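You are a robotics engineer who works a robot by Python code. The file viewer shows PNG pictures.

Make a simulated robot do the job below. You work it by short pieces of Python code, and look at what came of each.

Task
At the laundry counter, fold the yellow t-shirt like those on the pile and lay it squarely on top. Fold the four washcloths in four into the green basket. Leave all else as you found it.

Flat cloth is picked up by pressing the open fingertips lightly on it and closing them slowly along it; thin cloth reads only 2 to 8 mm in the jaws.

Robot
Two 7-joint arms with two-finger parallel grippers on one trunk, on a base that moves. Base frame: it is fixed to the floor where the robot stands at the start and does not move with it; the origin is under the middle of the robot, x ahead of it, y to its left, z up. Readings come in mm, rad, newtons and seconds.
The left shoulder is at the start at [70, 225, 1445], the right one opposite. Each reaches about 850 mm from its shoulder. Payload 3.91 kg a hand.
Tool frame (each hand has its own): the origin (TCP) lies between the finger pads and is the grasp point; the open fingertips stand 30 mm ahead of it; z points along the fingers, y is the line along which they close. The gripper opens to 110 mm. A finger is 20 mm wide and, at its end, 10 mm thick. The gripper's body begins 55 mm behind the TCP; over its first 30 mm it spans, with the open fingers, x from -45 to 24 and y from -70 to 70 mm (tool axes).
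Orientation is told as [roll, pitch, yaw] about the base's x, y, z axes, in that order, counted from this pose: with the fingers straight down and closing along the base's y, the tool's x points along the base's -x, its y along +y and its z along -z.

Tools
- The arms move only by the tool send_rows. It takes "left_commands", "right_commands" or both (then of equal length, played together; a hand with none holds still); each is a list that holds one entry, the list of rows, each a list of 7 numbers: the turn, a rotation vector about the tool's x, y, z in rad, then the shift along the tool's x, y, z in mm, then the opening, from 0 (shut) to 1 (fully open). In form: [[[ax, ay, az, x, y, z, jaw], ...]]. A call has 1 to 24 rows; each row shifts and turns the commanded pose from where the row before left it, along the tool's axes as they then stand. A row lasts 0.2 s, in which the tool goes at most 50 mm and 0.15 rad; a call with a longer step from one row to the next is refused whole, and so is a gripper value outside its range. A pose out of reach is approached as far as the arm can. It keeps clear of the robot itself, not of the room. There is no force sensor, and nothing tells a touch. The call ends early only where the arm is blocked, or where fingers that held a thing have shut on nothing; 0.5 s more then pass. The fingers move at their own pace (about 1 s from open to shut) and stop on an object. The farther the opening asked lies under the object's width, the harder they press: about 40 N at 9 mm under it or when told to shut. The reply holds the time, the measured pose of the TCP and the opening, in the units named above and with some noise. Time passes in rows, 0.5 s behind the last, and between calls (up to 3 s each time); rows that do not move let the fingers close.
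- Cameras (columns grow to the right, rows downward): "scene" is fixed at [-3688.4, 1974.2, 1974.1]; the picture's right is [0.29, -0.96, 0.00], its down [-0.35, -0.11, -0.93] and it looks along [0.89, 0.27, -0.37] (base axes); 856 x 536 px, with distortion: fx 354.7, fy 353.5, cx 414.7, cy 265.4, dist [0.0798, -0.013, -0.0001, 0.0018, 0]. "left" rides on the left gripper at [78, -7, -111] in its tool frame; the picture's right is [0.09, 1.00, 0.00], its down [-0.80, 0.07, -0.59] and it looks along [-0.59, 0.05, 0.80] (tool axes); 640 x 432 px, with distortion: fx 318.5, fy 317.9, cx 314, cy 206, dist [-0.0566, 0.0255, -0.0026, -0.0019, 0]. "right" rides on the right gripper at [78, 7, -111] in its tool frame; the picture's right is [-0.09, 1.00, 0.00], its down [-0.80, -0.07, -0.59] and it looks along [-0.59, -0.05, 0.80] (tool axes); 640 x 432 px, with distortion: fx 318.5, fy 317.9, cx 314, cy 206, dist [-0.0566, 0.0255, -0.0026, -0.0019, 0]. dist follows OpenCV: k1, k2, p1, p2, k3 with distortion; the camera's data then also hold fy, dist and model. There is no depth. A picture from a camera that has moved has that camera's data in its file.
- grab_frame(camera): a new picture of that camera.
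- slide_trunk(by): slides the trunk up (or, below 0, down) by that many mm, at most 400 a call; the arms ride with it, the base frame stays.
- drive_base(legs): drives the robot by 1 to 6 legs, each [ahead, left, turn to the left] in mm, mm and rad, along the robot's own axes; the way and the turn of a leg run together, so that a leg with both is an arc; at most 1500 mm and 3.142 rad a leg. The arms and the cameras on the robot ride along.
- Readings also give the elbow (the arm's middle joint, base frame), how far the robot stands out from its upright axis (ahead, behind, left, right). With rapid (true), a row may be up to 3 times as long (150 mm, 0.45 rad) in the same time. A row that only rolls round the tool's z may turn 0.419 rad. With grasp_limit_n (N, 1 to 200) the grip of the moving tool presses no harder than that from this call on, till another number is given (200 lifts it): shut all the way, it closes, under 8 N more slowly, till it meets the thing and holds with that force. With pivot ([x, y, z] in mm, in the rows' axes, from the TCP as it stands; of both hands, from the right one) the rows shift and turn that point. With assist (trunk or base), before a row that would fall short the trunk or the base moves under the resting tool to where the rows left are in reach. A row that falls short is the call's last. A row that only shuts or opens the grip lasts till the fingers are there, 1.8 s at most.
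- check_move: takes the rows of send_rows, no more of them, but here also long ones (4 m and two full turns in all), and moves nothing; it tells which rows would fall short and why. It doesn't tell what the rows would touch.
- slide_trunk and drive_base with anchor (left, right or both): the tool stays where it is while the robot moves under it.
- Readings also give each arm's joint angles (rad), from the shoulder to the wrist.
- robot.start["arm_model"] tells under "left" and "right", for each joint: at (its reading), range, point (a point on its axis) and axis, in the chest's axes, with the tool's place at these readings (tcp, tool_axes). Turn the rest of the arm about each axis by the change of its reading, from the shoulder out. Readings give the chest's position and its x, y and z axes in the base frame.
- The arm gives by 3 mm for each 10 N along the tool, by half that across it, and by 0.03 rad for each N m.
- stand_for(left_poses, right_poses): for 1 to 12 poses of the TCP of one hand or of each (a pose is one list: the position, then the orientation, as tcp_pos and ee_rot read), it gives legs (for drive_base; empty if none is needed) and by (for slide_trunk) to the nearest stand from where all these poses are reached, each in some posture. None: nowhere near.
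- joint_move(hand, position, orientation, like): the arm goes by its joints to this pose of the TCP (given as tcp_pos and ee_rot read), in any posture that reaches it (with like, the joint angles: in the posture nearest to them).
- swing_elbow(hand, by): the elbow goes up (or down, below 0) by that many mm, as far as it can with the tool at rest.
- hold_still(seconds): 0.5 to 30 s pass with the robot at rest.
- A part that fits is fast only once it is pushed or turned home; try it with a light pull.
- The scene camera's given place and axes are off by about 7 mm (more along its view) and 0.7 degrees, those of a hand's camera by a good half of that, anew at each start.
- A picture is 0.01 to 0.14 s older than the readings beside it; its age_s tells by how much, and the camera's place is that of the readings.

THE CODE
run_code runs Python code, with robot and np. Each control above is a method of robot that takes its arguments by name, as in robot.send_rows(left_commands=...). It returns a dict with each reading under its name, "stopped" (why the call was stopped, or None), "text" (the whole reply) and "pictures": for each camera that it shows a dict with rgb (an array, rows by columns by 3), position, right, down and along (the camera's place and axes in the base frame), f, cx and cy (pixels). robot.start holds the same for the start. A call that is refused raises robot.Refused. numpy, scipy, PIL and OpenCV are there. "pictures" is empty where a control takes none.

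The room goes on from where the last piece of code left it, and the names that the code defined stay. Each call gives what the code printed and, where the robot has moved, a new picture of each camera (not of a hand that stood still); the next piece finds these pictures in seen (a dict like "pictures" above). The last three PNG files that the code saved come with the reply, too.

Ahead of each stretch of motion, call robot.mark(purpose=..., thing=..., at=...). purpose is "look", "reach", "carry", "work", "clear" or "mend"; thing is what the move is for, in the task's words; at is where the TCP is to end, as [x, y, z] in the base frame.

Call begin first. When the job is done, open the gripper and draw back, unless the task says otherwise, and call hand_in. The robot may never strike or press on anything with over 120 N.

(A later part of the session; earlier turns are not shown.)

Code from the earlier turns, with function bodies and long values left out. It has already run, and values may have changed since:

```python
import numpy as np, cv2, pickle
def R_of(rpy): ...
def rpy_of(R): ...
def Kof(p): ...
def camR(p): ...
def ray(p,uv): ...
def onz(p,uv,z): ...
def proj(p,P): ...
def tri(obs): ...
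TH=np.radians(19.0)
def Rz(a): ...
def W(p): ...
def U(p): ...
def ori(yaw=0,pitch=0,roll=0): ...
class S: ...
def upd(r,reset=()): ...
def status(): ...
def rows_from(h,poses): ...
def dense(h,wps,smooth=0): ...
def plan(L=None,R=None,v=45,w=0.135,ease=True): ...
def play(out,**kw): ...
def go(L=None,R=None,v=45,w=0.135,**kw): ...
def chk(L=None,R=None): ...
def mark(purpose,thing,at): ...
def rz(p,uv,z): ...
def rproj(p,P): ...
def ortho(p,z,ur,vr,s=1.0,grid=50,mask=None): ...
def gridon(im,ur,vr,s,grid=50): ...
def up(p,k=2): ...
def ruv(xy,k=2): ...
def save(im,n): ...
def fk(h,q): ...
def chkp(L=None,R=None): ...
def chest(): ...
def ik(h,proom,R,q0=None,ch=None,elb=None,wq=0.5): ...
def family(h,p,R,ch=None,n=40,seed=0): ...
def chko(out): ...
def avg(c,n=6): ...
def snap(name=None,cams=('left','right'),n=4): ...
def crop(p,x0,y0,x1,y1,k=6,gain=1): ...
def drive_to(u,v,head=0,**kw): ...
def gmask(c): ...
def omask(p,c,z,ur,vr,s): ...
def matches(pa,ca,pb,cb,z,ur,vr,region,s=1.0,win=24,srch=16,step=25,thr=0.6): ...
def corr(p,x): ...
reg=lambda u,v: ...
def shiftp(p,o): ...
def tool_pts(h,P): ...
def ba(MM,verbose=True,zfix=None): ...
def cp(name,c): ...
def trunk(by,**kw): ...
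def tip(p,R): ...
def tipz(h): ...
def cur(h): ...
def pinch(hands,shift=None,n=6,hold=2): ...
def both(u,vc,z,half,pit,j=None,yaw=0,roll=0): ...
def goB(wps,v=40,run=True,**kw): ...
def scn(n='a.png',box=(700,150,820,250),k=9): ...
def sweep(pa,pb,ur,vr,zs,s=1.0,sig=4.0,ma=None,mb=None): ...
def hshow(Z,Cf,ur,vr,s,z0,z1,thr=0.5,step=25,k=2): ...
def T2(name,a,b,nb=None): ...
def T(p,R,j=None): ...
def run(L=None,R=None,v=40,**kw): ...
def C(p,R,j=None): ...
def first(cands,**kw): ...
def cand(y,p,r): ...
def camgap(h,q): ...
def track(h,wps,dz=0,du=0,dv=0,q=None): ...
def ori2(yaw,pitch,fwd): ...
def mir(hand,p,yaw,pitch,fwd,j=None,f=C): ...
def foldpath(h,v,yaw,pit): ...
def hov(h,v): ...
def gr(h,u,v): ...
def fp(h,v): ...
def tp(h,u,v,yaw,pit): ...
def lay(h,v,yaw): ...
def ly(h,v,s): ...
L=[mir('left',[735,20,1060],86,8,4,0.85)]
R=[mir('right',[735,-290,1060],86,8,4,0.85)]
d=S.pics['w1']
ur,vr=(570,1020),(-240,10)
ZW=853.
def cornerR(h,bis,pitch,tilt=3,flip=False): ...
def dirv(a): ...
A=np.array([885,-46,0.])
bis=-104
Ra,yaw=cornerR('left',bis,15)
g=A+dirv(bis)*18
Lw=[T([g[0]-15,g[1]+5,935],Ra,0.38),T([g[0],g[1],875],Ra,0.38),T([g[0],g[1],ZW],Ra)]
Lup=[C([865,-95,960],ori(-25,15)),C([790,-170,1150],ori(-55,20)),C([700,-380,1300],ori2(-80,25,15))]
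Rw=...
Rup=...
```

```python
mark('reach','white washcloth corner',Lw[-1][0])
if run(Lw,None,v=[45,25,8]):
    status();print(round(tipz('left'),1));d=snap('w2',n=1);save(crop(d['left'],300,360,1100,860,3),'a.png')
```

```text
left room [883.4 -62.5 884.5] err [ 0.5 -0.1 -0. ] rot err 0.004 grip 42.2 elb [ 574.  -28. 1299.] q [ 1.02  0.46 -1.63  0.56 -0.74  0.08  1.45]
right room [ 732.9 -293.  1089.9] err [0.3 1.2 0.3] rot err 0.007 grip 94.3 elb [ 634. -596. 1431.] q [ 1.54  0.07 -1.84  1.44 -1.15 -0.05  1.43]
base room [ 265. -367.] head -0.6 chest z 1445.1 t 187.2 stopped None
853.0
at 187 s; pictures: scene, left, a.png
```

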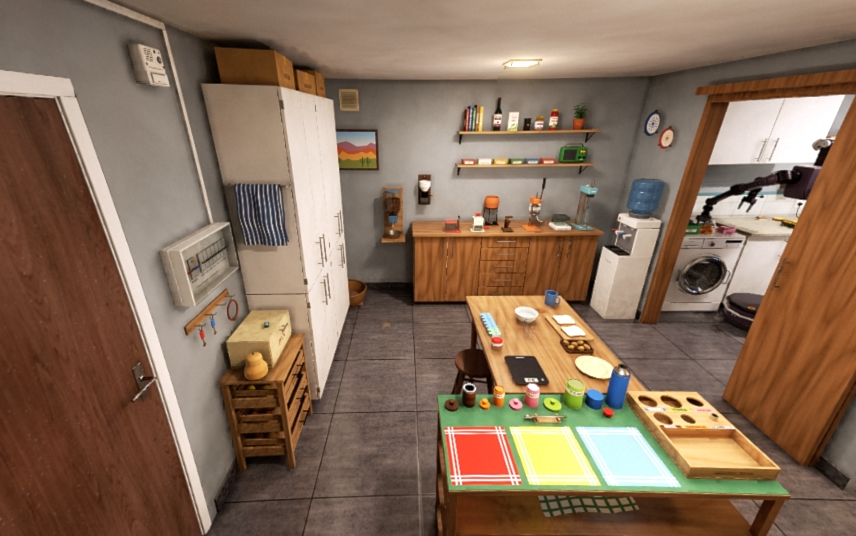

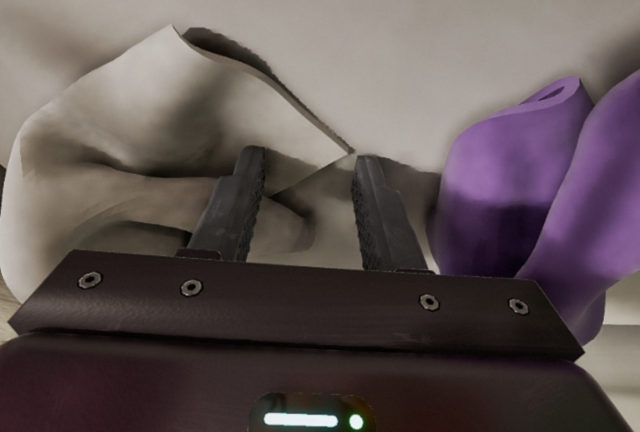

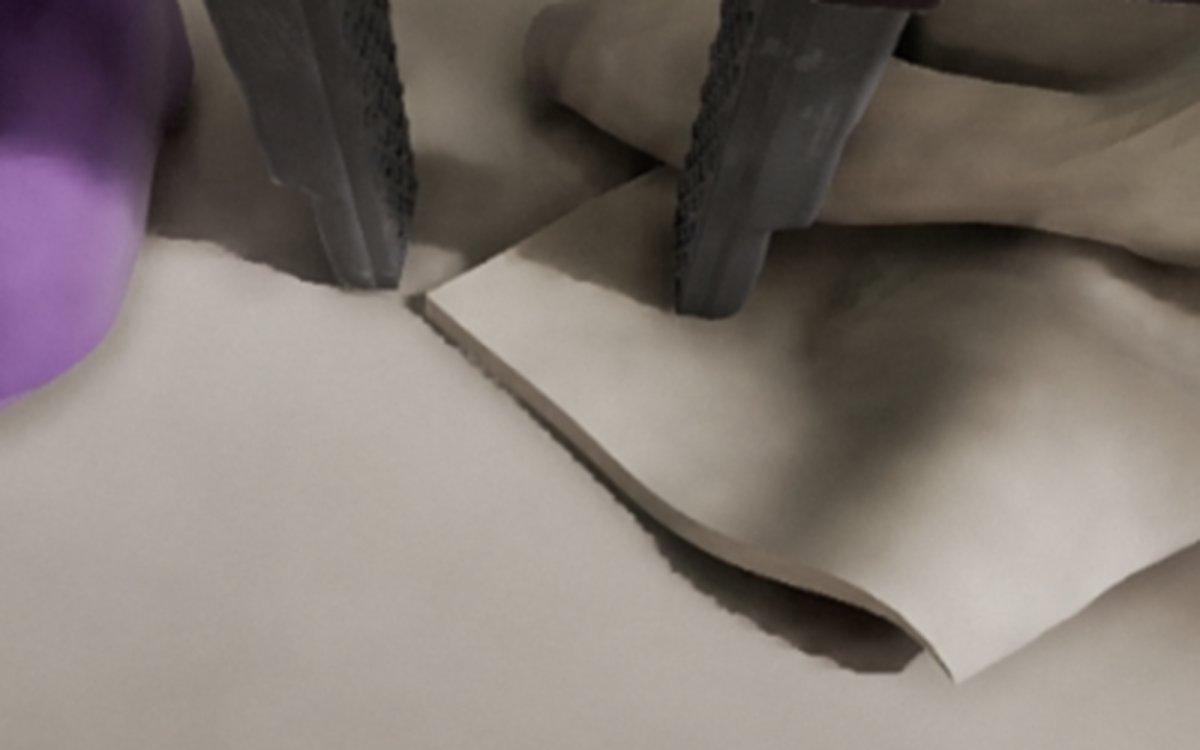

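```python
run([(cur('left')+[-5,0,-3.5],None,None)],None,v=4);print(round(tipz('left'),1),U(S.meas['left'][0]-S.cmd['left'][0]).round(1))
pinch(('left',),{'left':dirv(bis)*16},n=6);status()
d=snap('w3',cams=('left',),n=1);save(crop(d['left'],300,360,1100,860,3),'a.png')
```

```text
851.7 [1.5 1.3 2.2]
left room [874.6 -77.2 884. ] err [0.6 0.8 3. ] rot err 0.009 grip 3.8 elb [ 569.  -19. 1299.] q [ 1.01  0.49 -1.6   0.66 -0.73  0.02  1.48]
right room [ 732.6 -293.  1090. ] err [-0.   1.2  0.4] rot err 0.007 grip 94.3 elb [ 634. -596. 1431.] q [ 1.54  0.07 -1.84  1.44 -1.15 -0.05  1.43]
base room [ 265. -367.] head -0.6 chest z 1445.1 t 189.5 stopped None
at 190 s; pictures: scene, left, a.png
```

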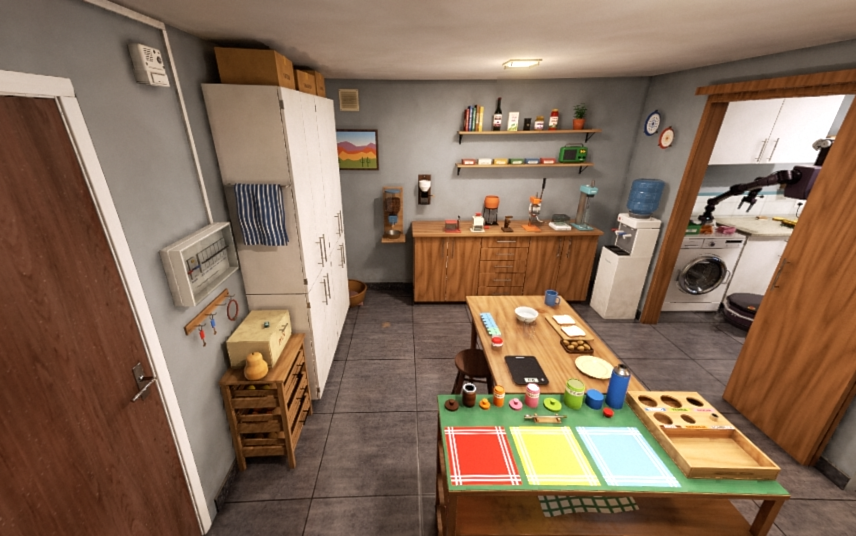

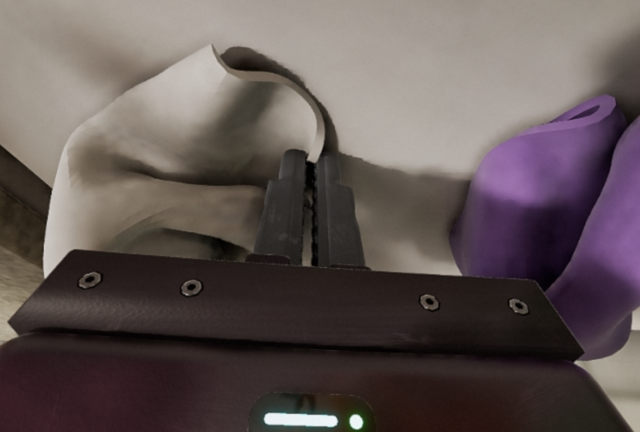

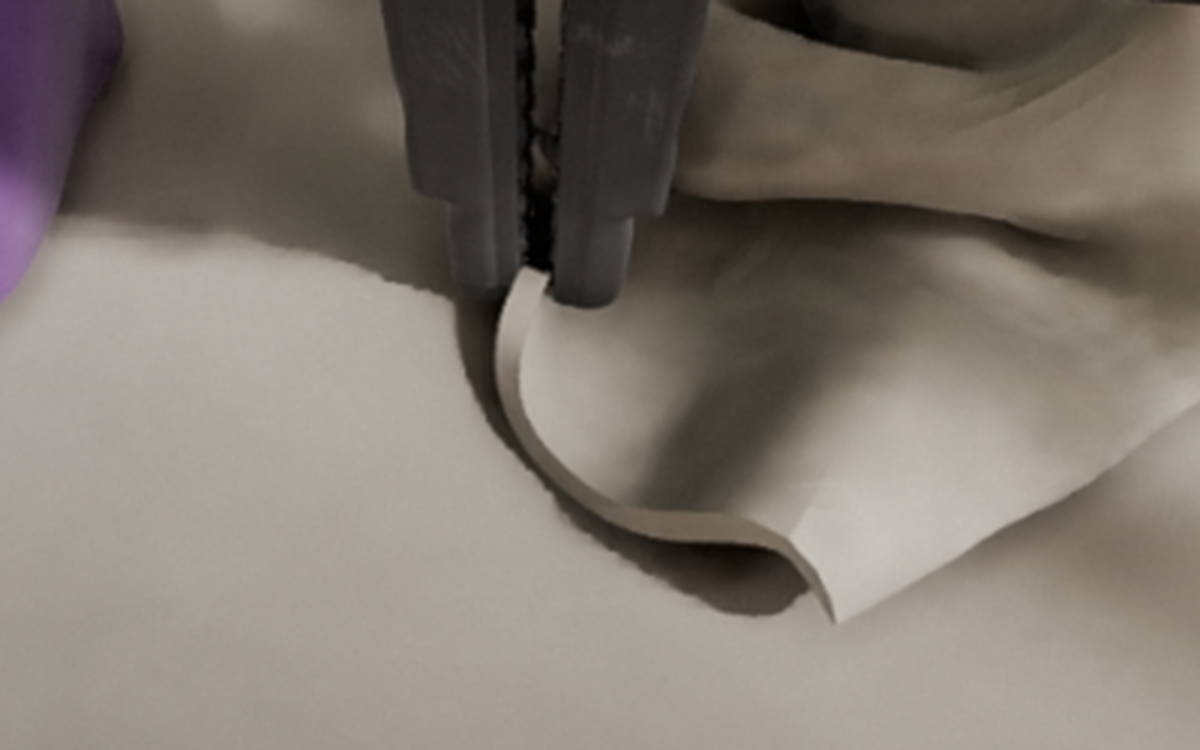

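```python
Lup=[C([872,-85,900],ori(-16,15)),C([860,-130,1040],ori(-35,18)),C([800,-250,1200],ori2(-60,22,10)),C([700,-390,1310],ori2(-80,25,15))]
Rup=[mir('right',[730,-330,1060],86,10,4,0.8),mir('right',[720,-460,1060],86,22,4,0.7),mir('right',[705,-580,1050],88,36,2,0.6),mir('right',[700,-630,1050],90,48,0,0.6)]
mark('carry','white washcloth',Lup[-1][0])
if run(Lup,Rup,v=[20,40,40,40]):
    status();d=snap('w4');save(up(d['left']),'a.png');save(up(d['right']),'b.png');scn('c.png')
```

```text
left room [ 689.1 -378.3 1337.8] err [-1.7 -0.7  2.1] rot err 0.004 grip 3.1 elb [ 579.   17. 1522.] q [ 1.87  0.63 -1.44  2.15 -1.25  0.05  1.73]
right room [ 699.6 -654.2 1071.3] err [-0.4 -1.9  1.2] rot err 0.007 grip 66.3 elb [ 439. -872. 1421.] q [ 1.43  1.26 -1.99  1.6  -0.69  0.72  0.45]
base room [ 265. -367.] head -0.6 chest z 1444.1 t 193.8 stopped None
at 201 s; pictures: scene, right, left, a.png, b.png, c.png
```

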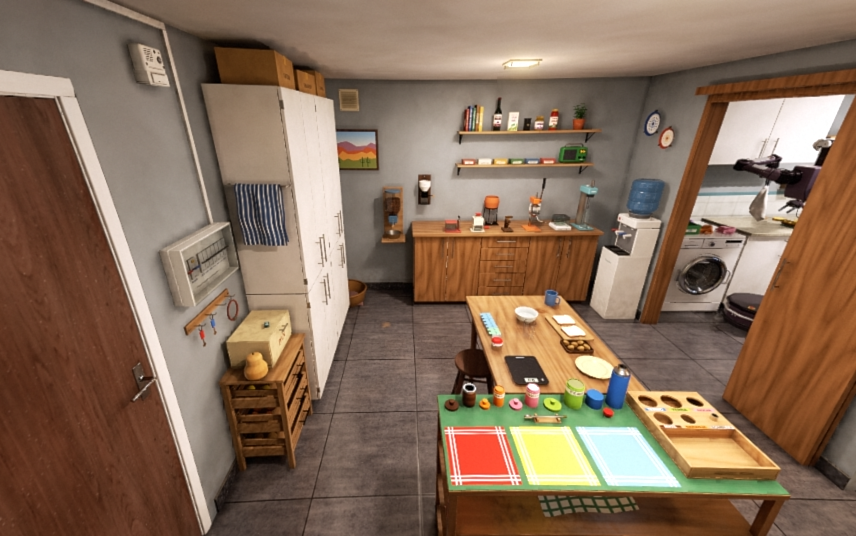

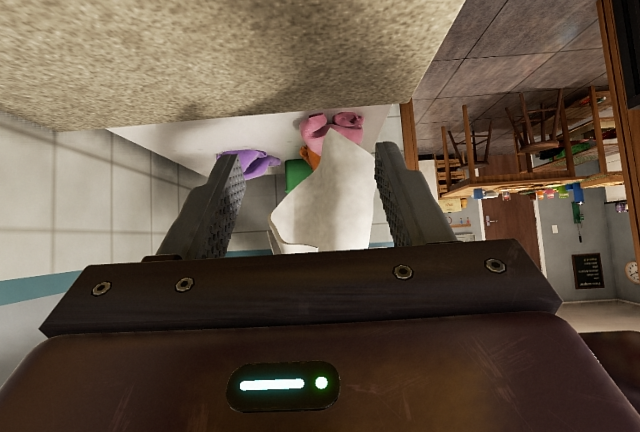

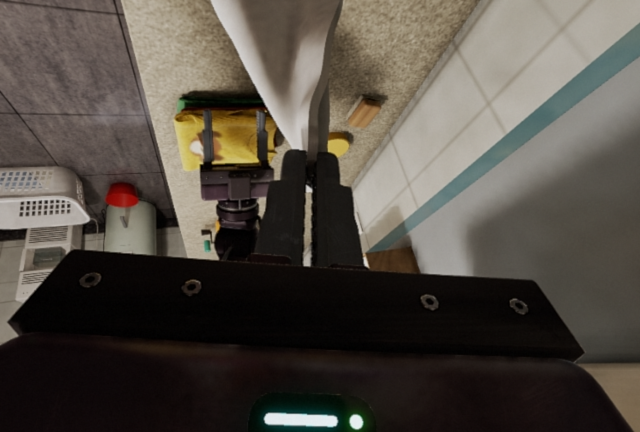

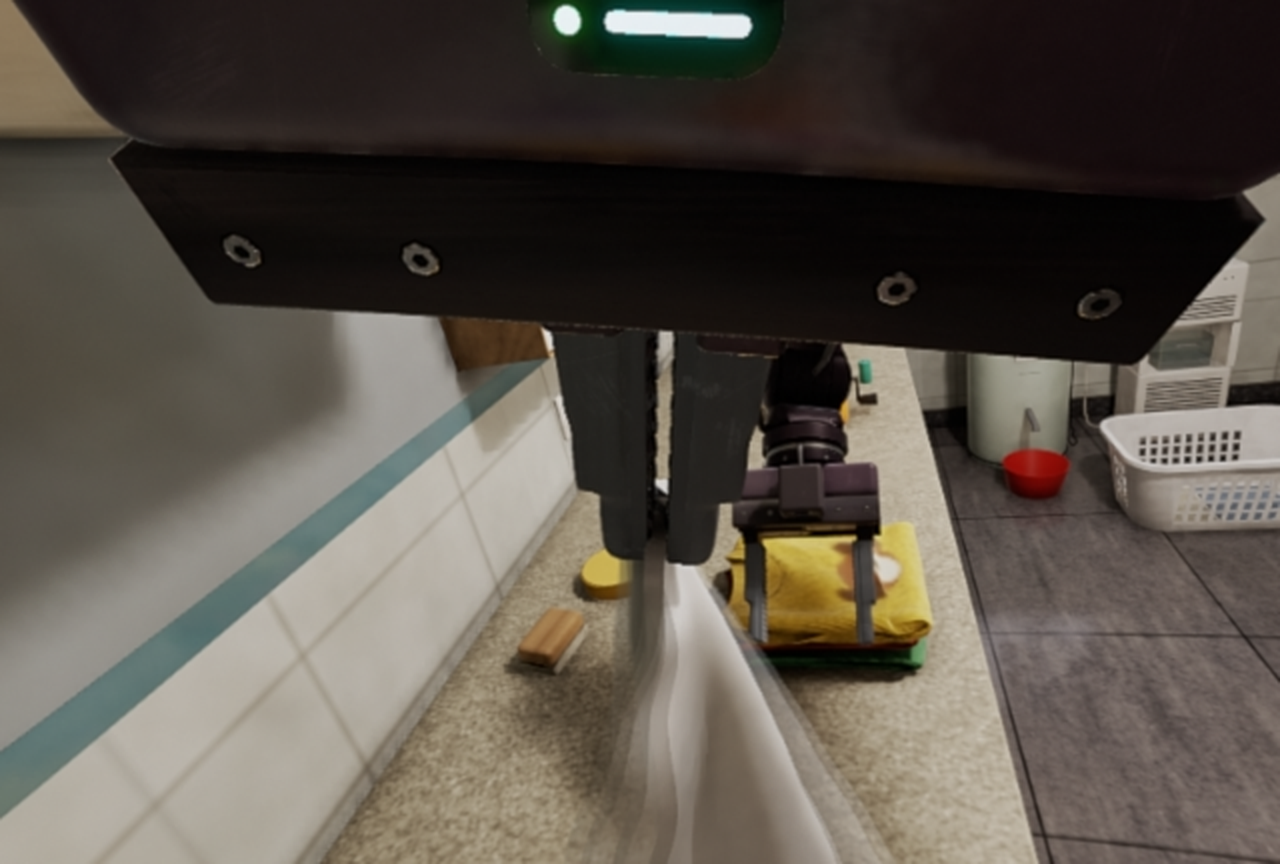

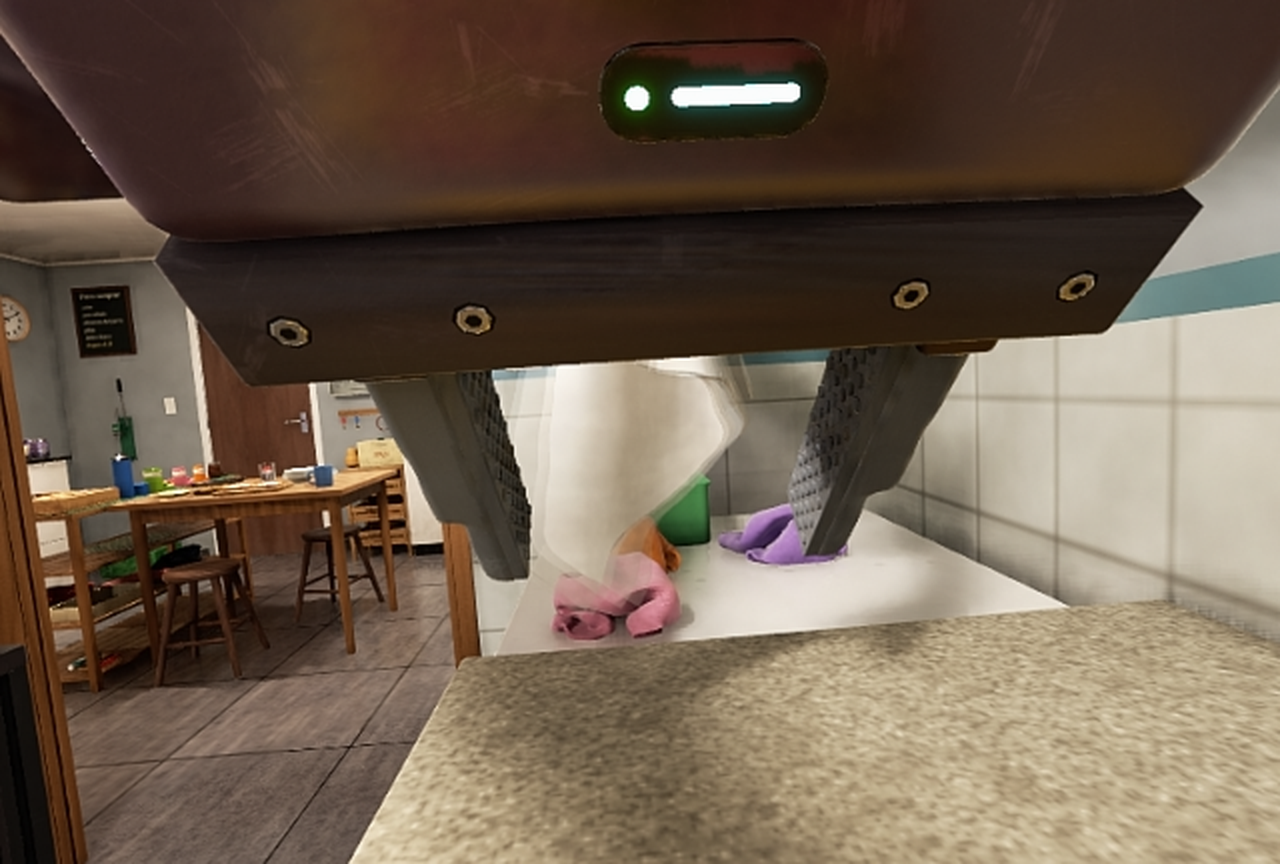

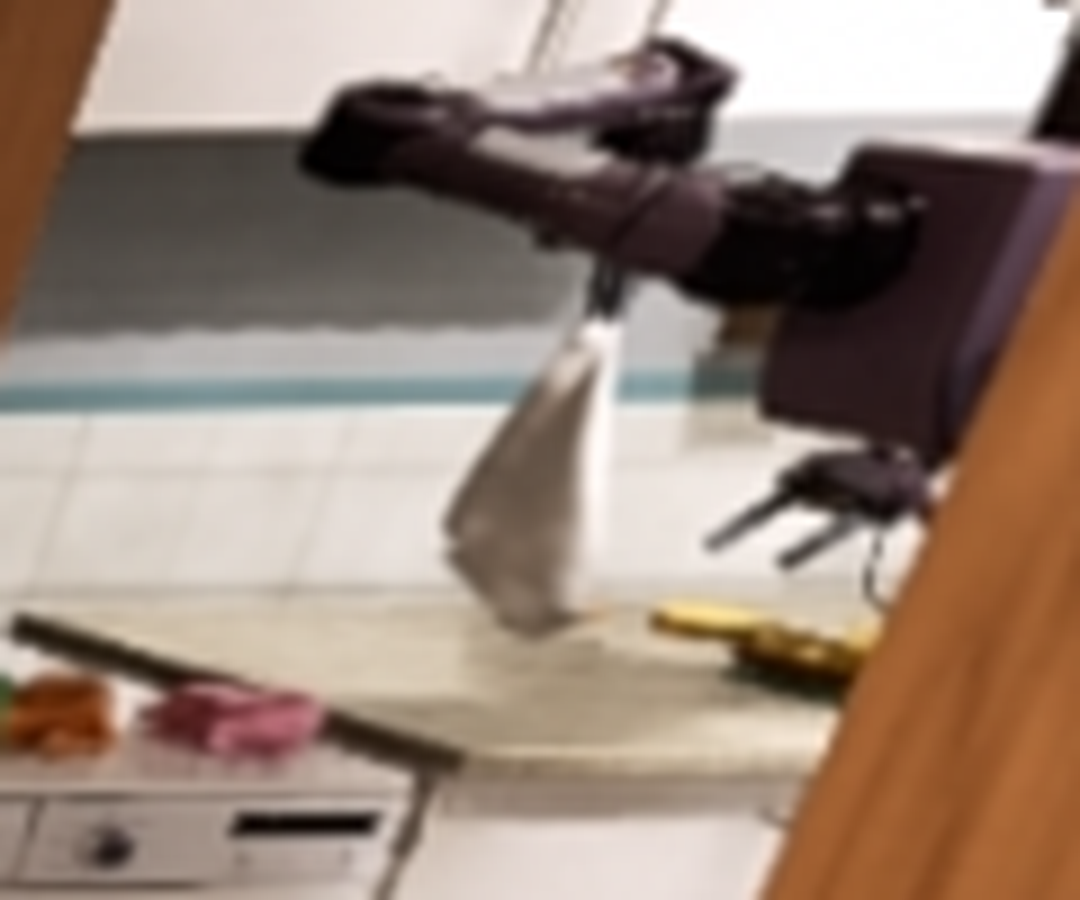

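```python
Lw=[C([690,-400,1222],ori2(-85,-3,6))]
mark('carry','white washcloth',Lw[-1][0])
if run(Lw,None,v=25):
    status();d=snap('w5',n=1);save(up(d['left']),'a.png');save(up(d['right']),'b.png')
```

```text
left room [ 687.1 -401.  1253.2] err [0.1 0.5 1.4] rot err 0.005 grip 3.1 elb [ 602. -134. 1586.] q [ 2.08  0.1  -1.86  1.77 -1.3   0.35  1.74]
right room [ 700.  -654.1 1071.1] err [-0.  -1.8  1. ] rot err 0.006 grip 66.3 elb [ 439. -872. 1421.] q [ 1.43  1.26 -1.99  1.6  -0.69  0.72  0.45]
base room [ 265. -367.] head -0.6 chest z 1444.6 t 203.8 stopped None
at 205 s; pictures: scene, left, a.png, b.png
```

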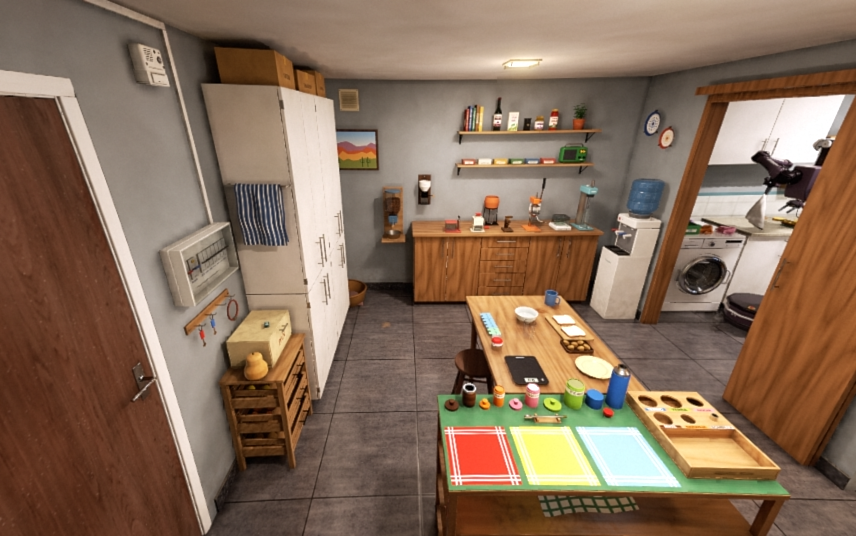

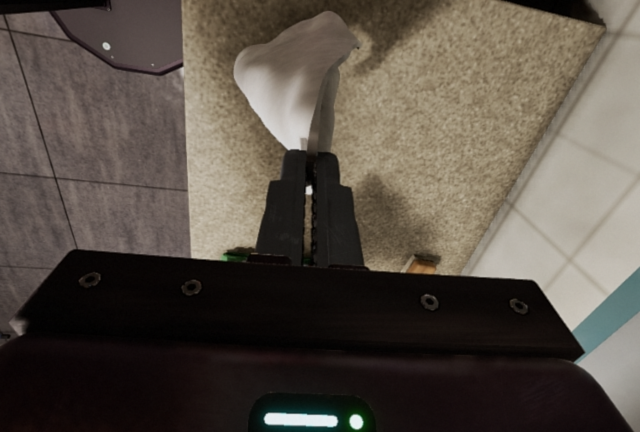

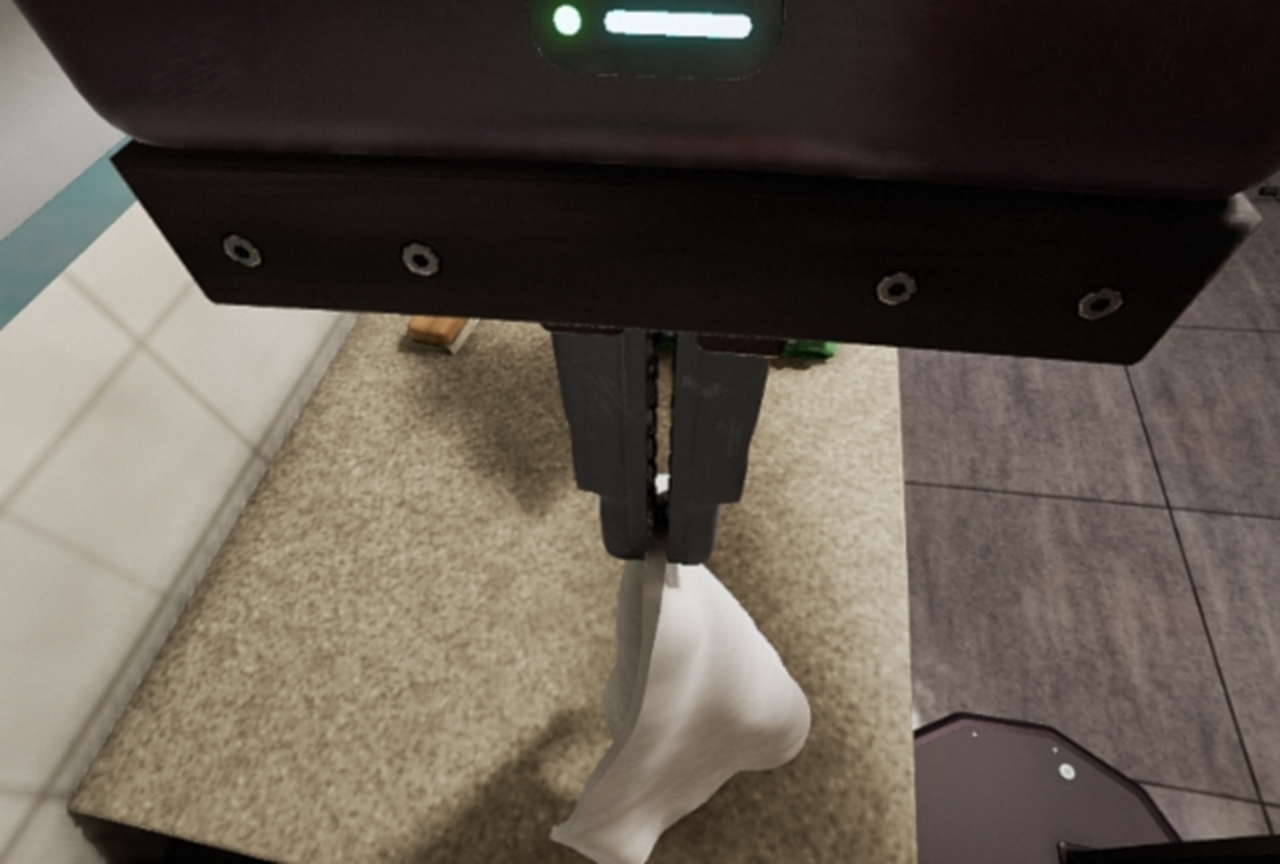

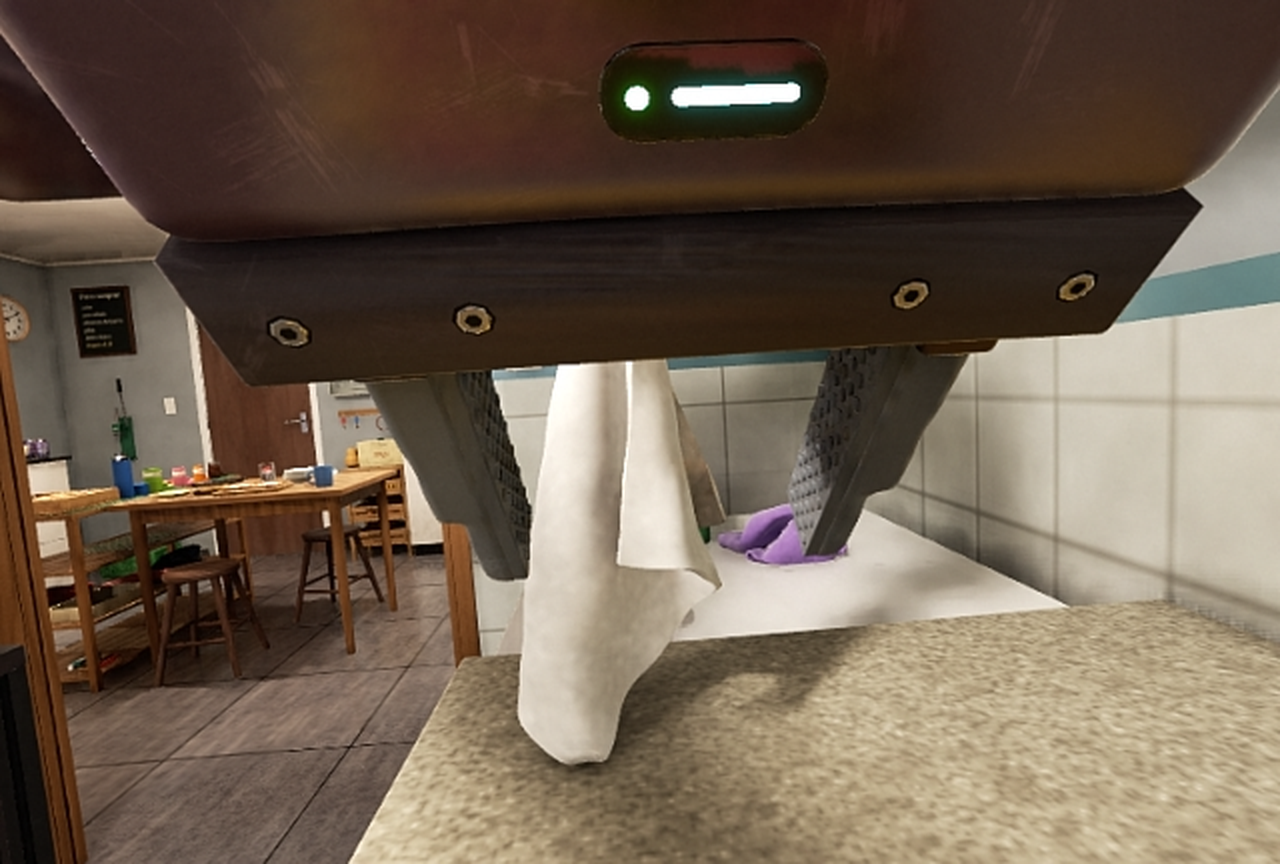

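```python
def tipc(h):
    p,R=S.meas[h];return U(p+R@np.array([0,0,30.]))
D,e=T2('w5',(553,835),(724,521));a=tipc('left');print('D',D,e,np.linalg.norm(D-a),'A',a)
def onsphere(p,xy,c,r):
    d=U(ray(p,ruv(xy))[0]);o=U(p['position']);b=d@(c-o);q=b*b-((c-o)@(c-o)-r*r)
    return [(o+d*(b+s*np.sqrt(max(q,0)))).round(1) for s in(-1,1)]
for r in(230,240,250,260): print(r,onsphere(cp('w5','right'),(618,566),a,r))
print('tip C',rz(cp('w5','right'),ruv((580,765)),880))
d=snap('w5b',n=1);save(np.hstack([crop(d['right'],480,340,780,790,4),crop(d['left'],520,414,820,864,4,1.3)]),'a.png')
```

```text
D [ 761.8 -334.7  989.7] 3.8 252.8940068081832 A [ 690.02627773 -399.46023609 1223.38787579]
230 [array([ 687.4, -460.6,  997.5]), array([ 687.4, -460.6,  997.5])]
240 [array([ 687.8, -512. , 1011.4]), array([ 687. , -409.2,  983.6])]
250 [array([ 688.1, -545.5, 1020.5]), array([ 686.8, -375.7,  974.5])]
260 [array([ 688.2, -569.9, 1027.1]), array([ 686.6, -351.2,  967.9])]
tip C [[ 657.4824862  -445.38069535  880.        ]]
at 208 s; pictures: a.png
```

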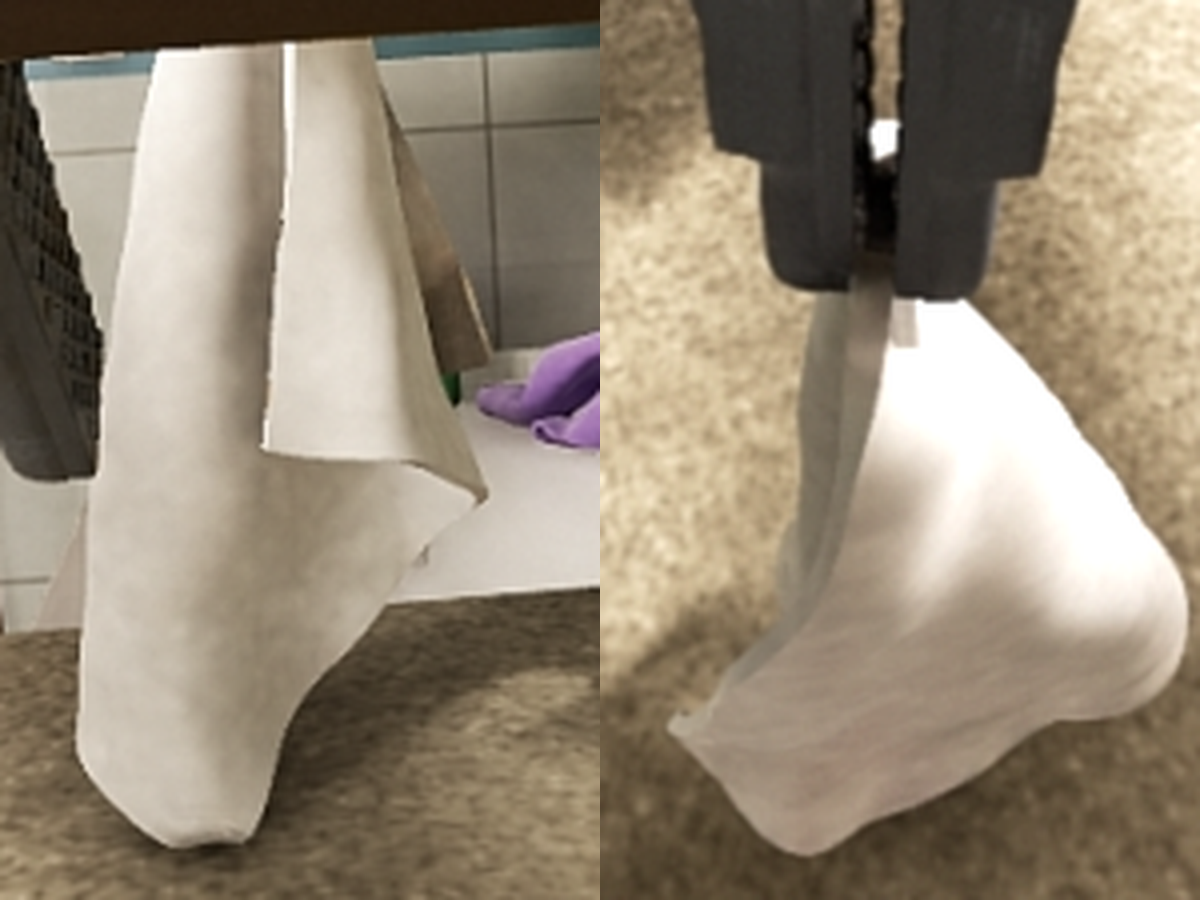

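```python
Rw=[C([645,-615,1025],ori(62,55),0.6)]
mark('reach','white washcloth second corner',Rw[-1][0])
if run(None,Rw,v=25):
    status();d=snap('w6',n=1);save(up(d['right']),'b.png')
```

```text
left room [ 686.7 -400.  1253.4] err [-0.3  1.6  1.6] rot err 0.005 grip 3.1 elb [ 602. -133. 1586.] q [ 2.08  0.1  -1.86  1.77 -1.3   0.35  1.74]
right room [ 633.3 -634.9 1043.4] err [-0.2  1.8  1.2] rot err 0.006 grip 66.3 elb [ 351. -891. 1425.] q [ 1.1   1.54 -2.01  1.95 -0.05  0.4   0.78]
base room [ 265. -367.] head -0.6 chest z 1444.6 t 209.5 stopped None
at 211 s; pictures: scene, right, b.png
```

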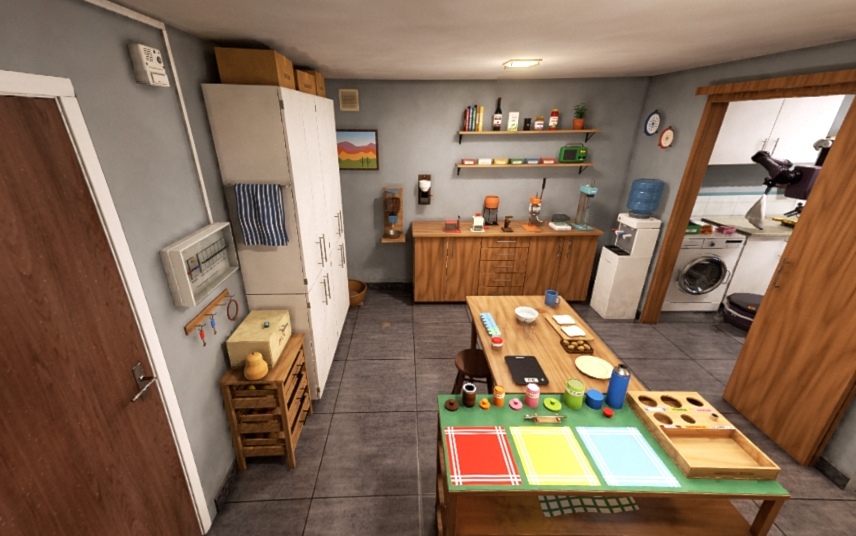

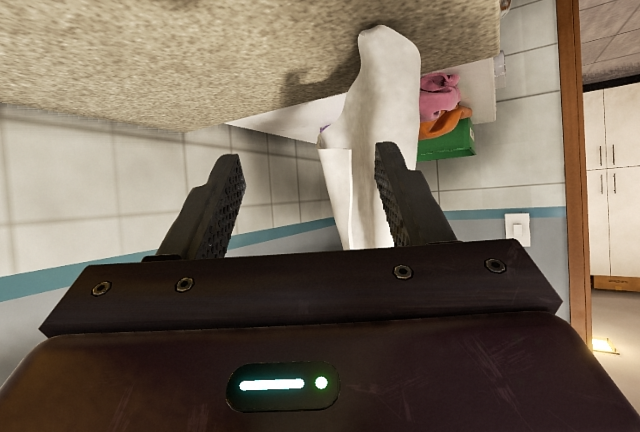

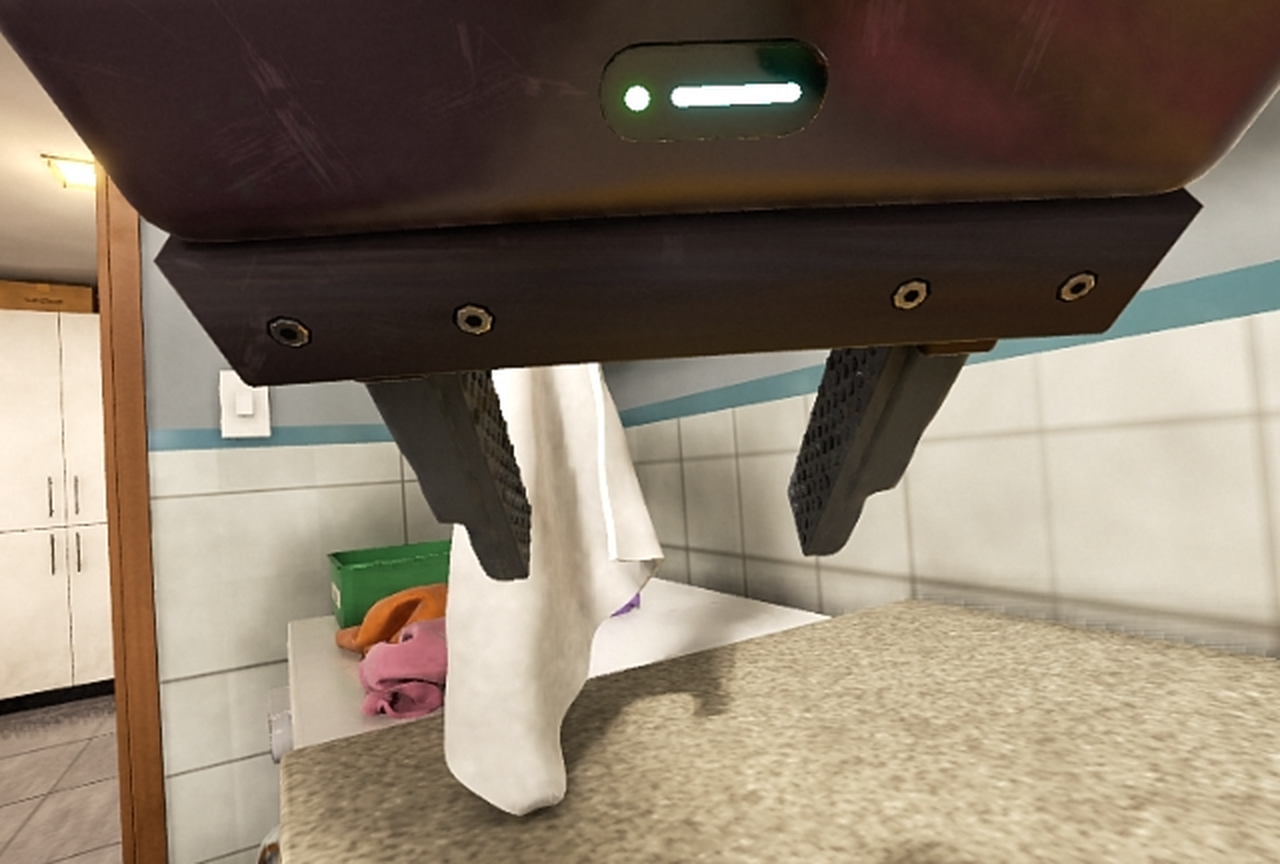

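```python
def TR(*obs):
    Xw,e=tri([(cp(n,c),ruv(xy)) for n,c,xy in obs]);return U(Xw).round(1),e
B,e=TR(('w5b','right',(480+264/2,340+448/2)),('w6','right',(610,560)));print(B,e,np.linalg.norm(B-a))
print('fold',TR(('w5b','right',(480+485/2,340+497/2)),('w6','right',(662,560))))
print('tip',TR(('w5b','right',(480+180/2,340+847/2)),('w6','right',(522,814))))
save(np.hstack([crop(S.pics['w5b']['right'],480,340,780,820,4),crop(S.pics['w6']['right'],420,340,720,820,4)]),'a.png')
```

```text
[ 685.4 -500.  1007. ] [2.3, 2.3] 238.64902967321154
fold (array([ 738.6, -463.3,  988.7]), [7.1, 7.1])
tip (array([ 652.9, -454.7,  886.4]), [0.5, 0.5])
at 211 s; pictures: a.png
```

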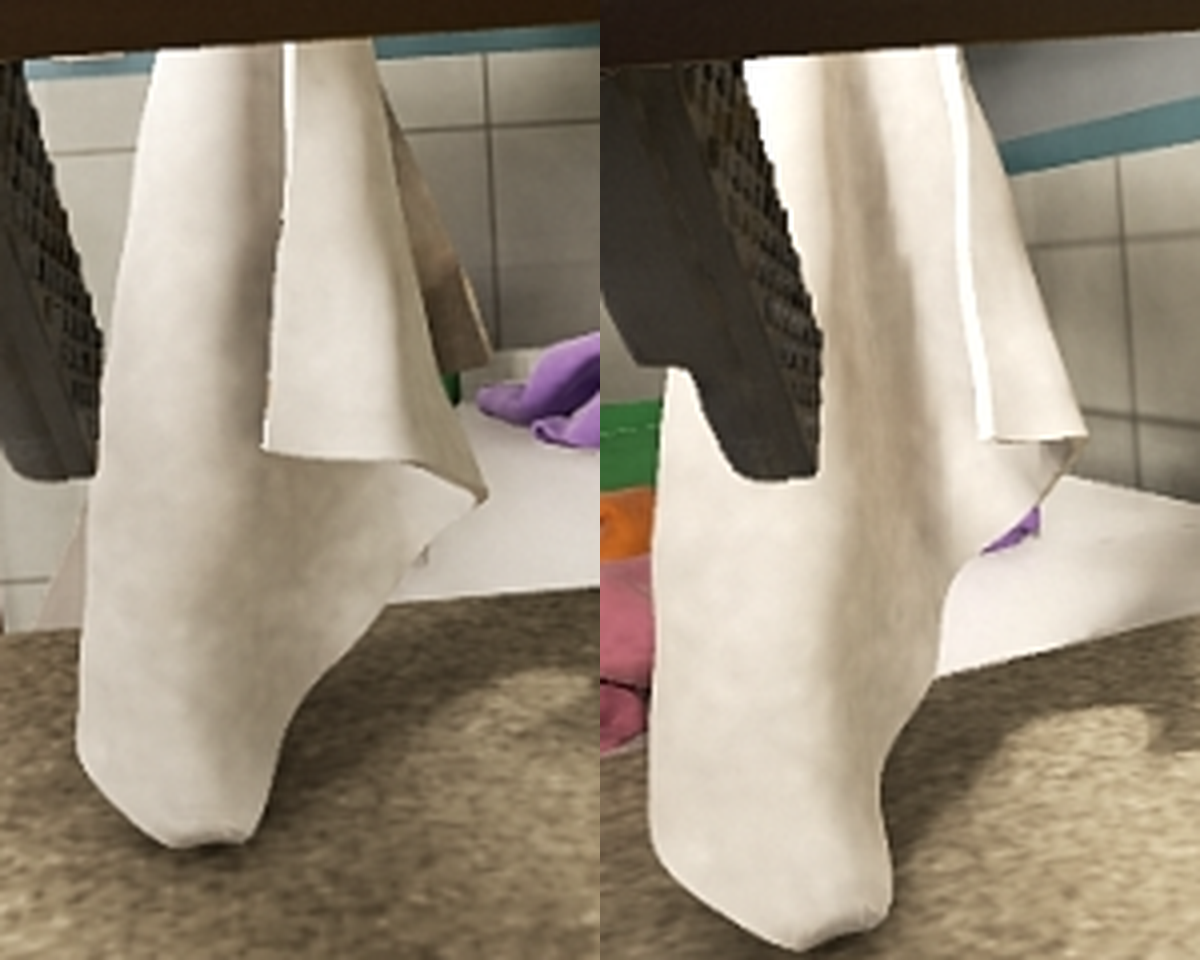

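```python
def unit(x): x=np.array(x,float);return x/np.linalg.norm(x)
def frame(z,y):
    "tool orientation from room vectors: z along the fingers, y about along the closing line"
    z=unit(z);y=unit(np.array(y,float)-z*(z@np.array(y,float)));return Rz(TH)@np.c_[np.cross(y,z),y,z]
e1=unit(a-B);e2=unit([0.85,0.45,-0.27]);e2=unit(e2-e1*(e1@e2));n=np.cross(e1,e2);print(e1,e2,n)
zf=unit(e2+[0,0.12,-0.05]);Rb=frame(zf,n+[0,0,0.12]);Pg=B+13*e1+24*e2
Rw=[C(Pg-zf*55,Rb,0.42),C(Pg,Rb,0.42)]
mark('reach','white washcloth second corner',Rw[-1][0])
if run(None,Rw,v=[25,14]):
    status();d=snap('w7',n=1);save(crop(d['right'],380,340,980,860,4),'b.png')
```

```text
[0.01938528 0.42128713 0.90672012] [ 0.85228775  0.46717031 -0.23528172] [-0.52271388  0.77734745 -0.35000163]
left room [ 687.1 -399.9 1253.2] err [0.1 1.7 1.4] rot err 0.005 grip 3.1 elb [ 602. -134. 1586.] q [ 2.08  0.09 -1.86  1.77 -1.31  0.35  1.74]
right room [ 682.7 -497.6 1022.1] err [0.4 2.1 1. ] rot err 0.007 grip 46.2 elb [ 448. -832. 1306.] q [ 0.76  0.98 -2.06  1.85  0.9  -0.12  0.67]
base room [ 265. -367.] head -0.6 chest z 1444.4 t 213.2 stopped None
at 214 s; pictures: scene, right, b.png
```

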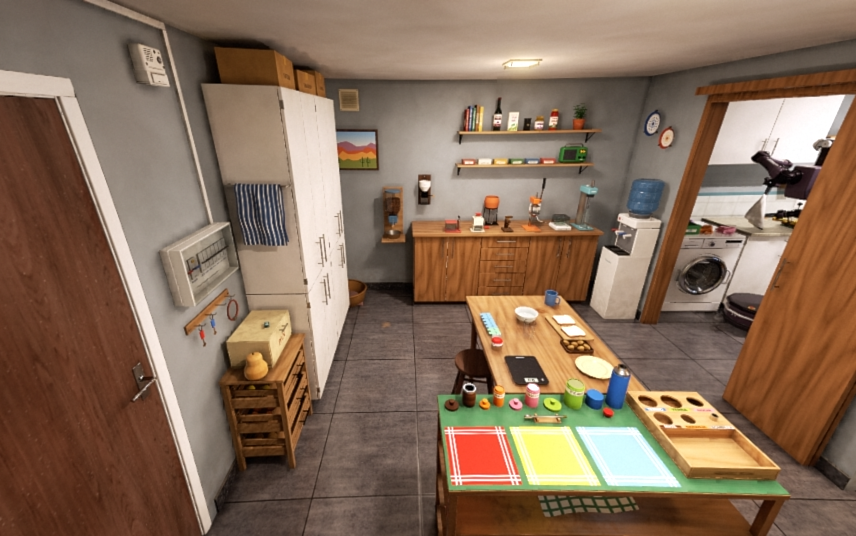

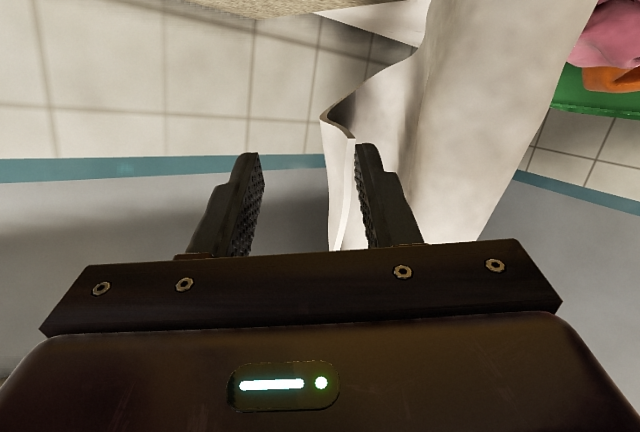

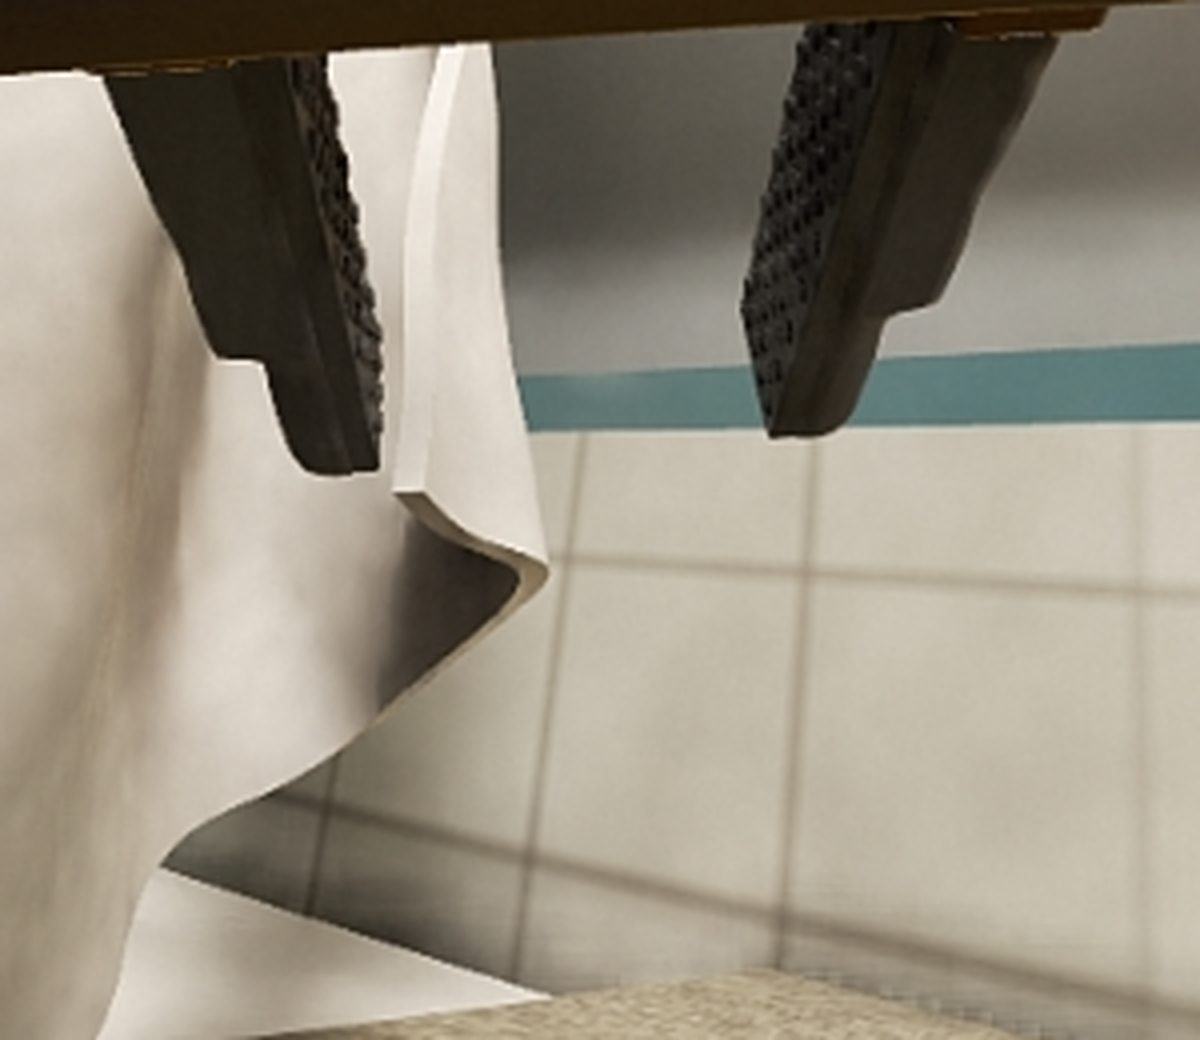

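```python
o1=('w5b','right',(480+266/2,340+448/2));o2=('w6','right',(420+(988-600)/2,340+439/2));o3=('w7','right',(380+410/2,340+491/2))
def intool(h,P):
    p,R=S.meas[h];return (R.T@(W(P)-p)).round(1)
for ob in((o1,o2,o3),(o1,o3),(o2,o3)):
    Bx,e=TR(*ob);print(Bx,e,round(np.linalg.norm(Bx-a)),intool('right',Bx))
```

```text
[ 690.2 -477.8 1000.8] [5.8, 8.3, 5.2] 236 [12.6 15.3 22.5]
[ 686.2 -474.8  999.7] [3.0, 3.0] 236 [12.9 20.3 21.3]
[ 709.1 -456.1  999.9] [1.9, 1.9] 231 [ 4.4 20.7 49.6]
at 214 s; pictures: none, as the robot has not moved
```

```python
def rel(h,d,j=None):
    p,R=S.cmd[h];return (U(p+R@np.array(d,float)),None,j)
run(None,[rel('right',[0,12,25])],v=14)
d=snap('w8',cams=('right',),n=1);save(crop(d['right'],380,340,980,860,3),'a.png')
o4=None
pinch(('right',),n=5);status()
d=snap('w9',cams=('right',),n=1);save(crop(d['right'],380,340,980,860,3),'b.png')
```

```text
left room [ 687.  -400.1 1253.3] err [-0.   1.5  1.5] rot err 0.005 grip 3.1 elb [ 602. -134. 1586.] q [ 2.08  0.09 -1.86  1.77 -1.31  0.35  1.74]
right room [ 695.2 -474.6 1012.9] err [0.3 2.3 1.1] rot err 0.003 grip 3.0 elb [ 463. -815. 1291.] q [ 0.75  0.89 -2.05  1.78  0.9  -0.16  0.69]
base room [ 265. -367.] head -0.6 chest z 1444.5 t 219.1 stopped None
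at 219 s; pictures: scene, right, a.png, b.png
```

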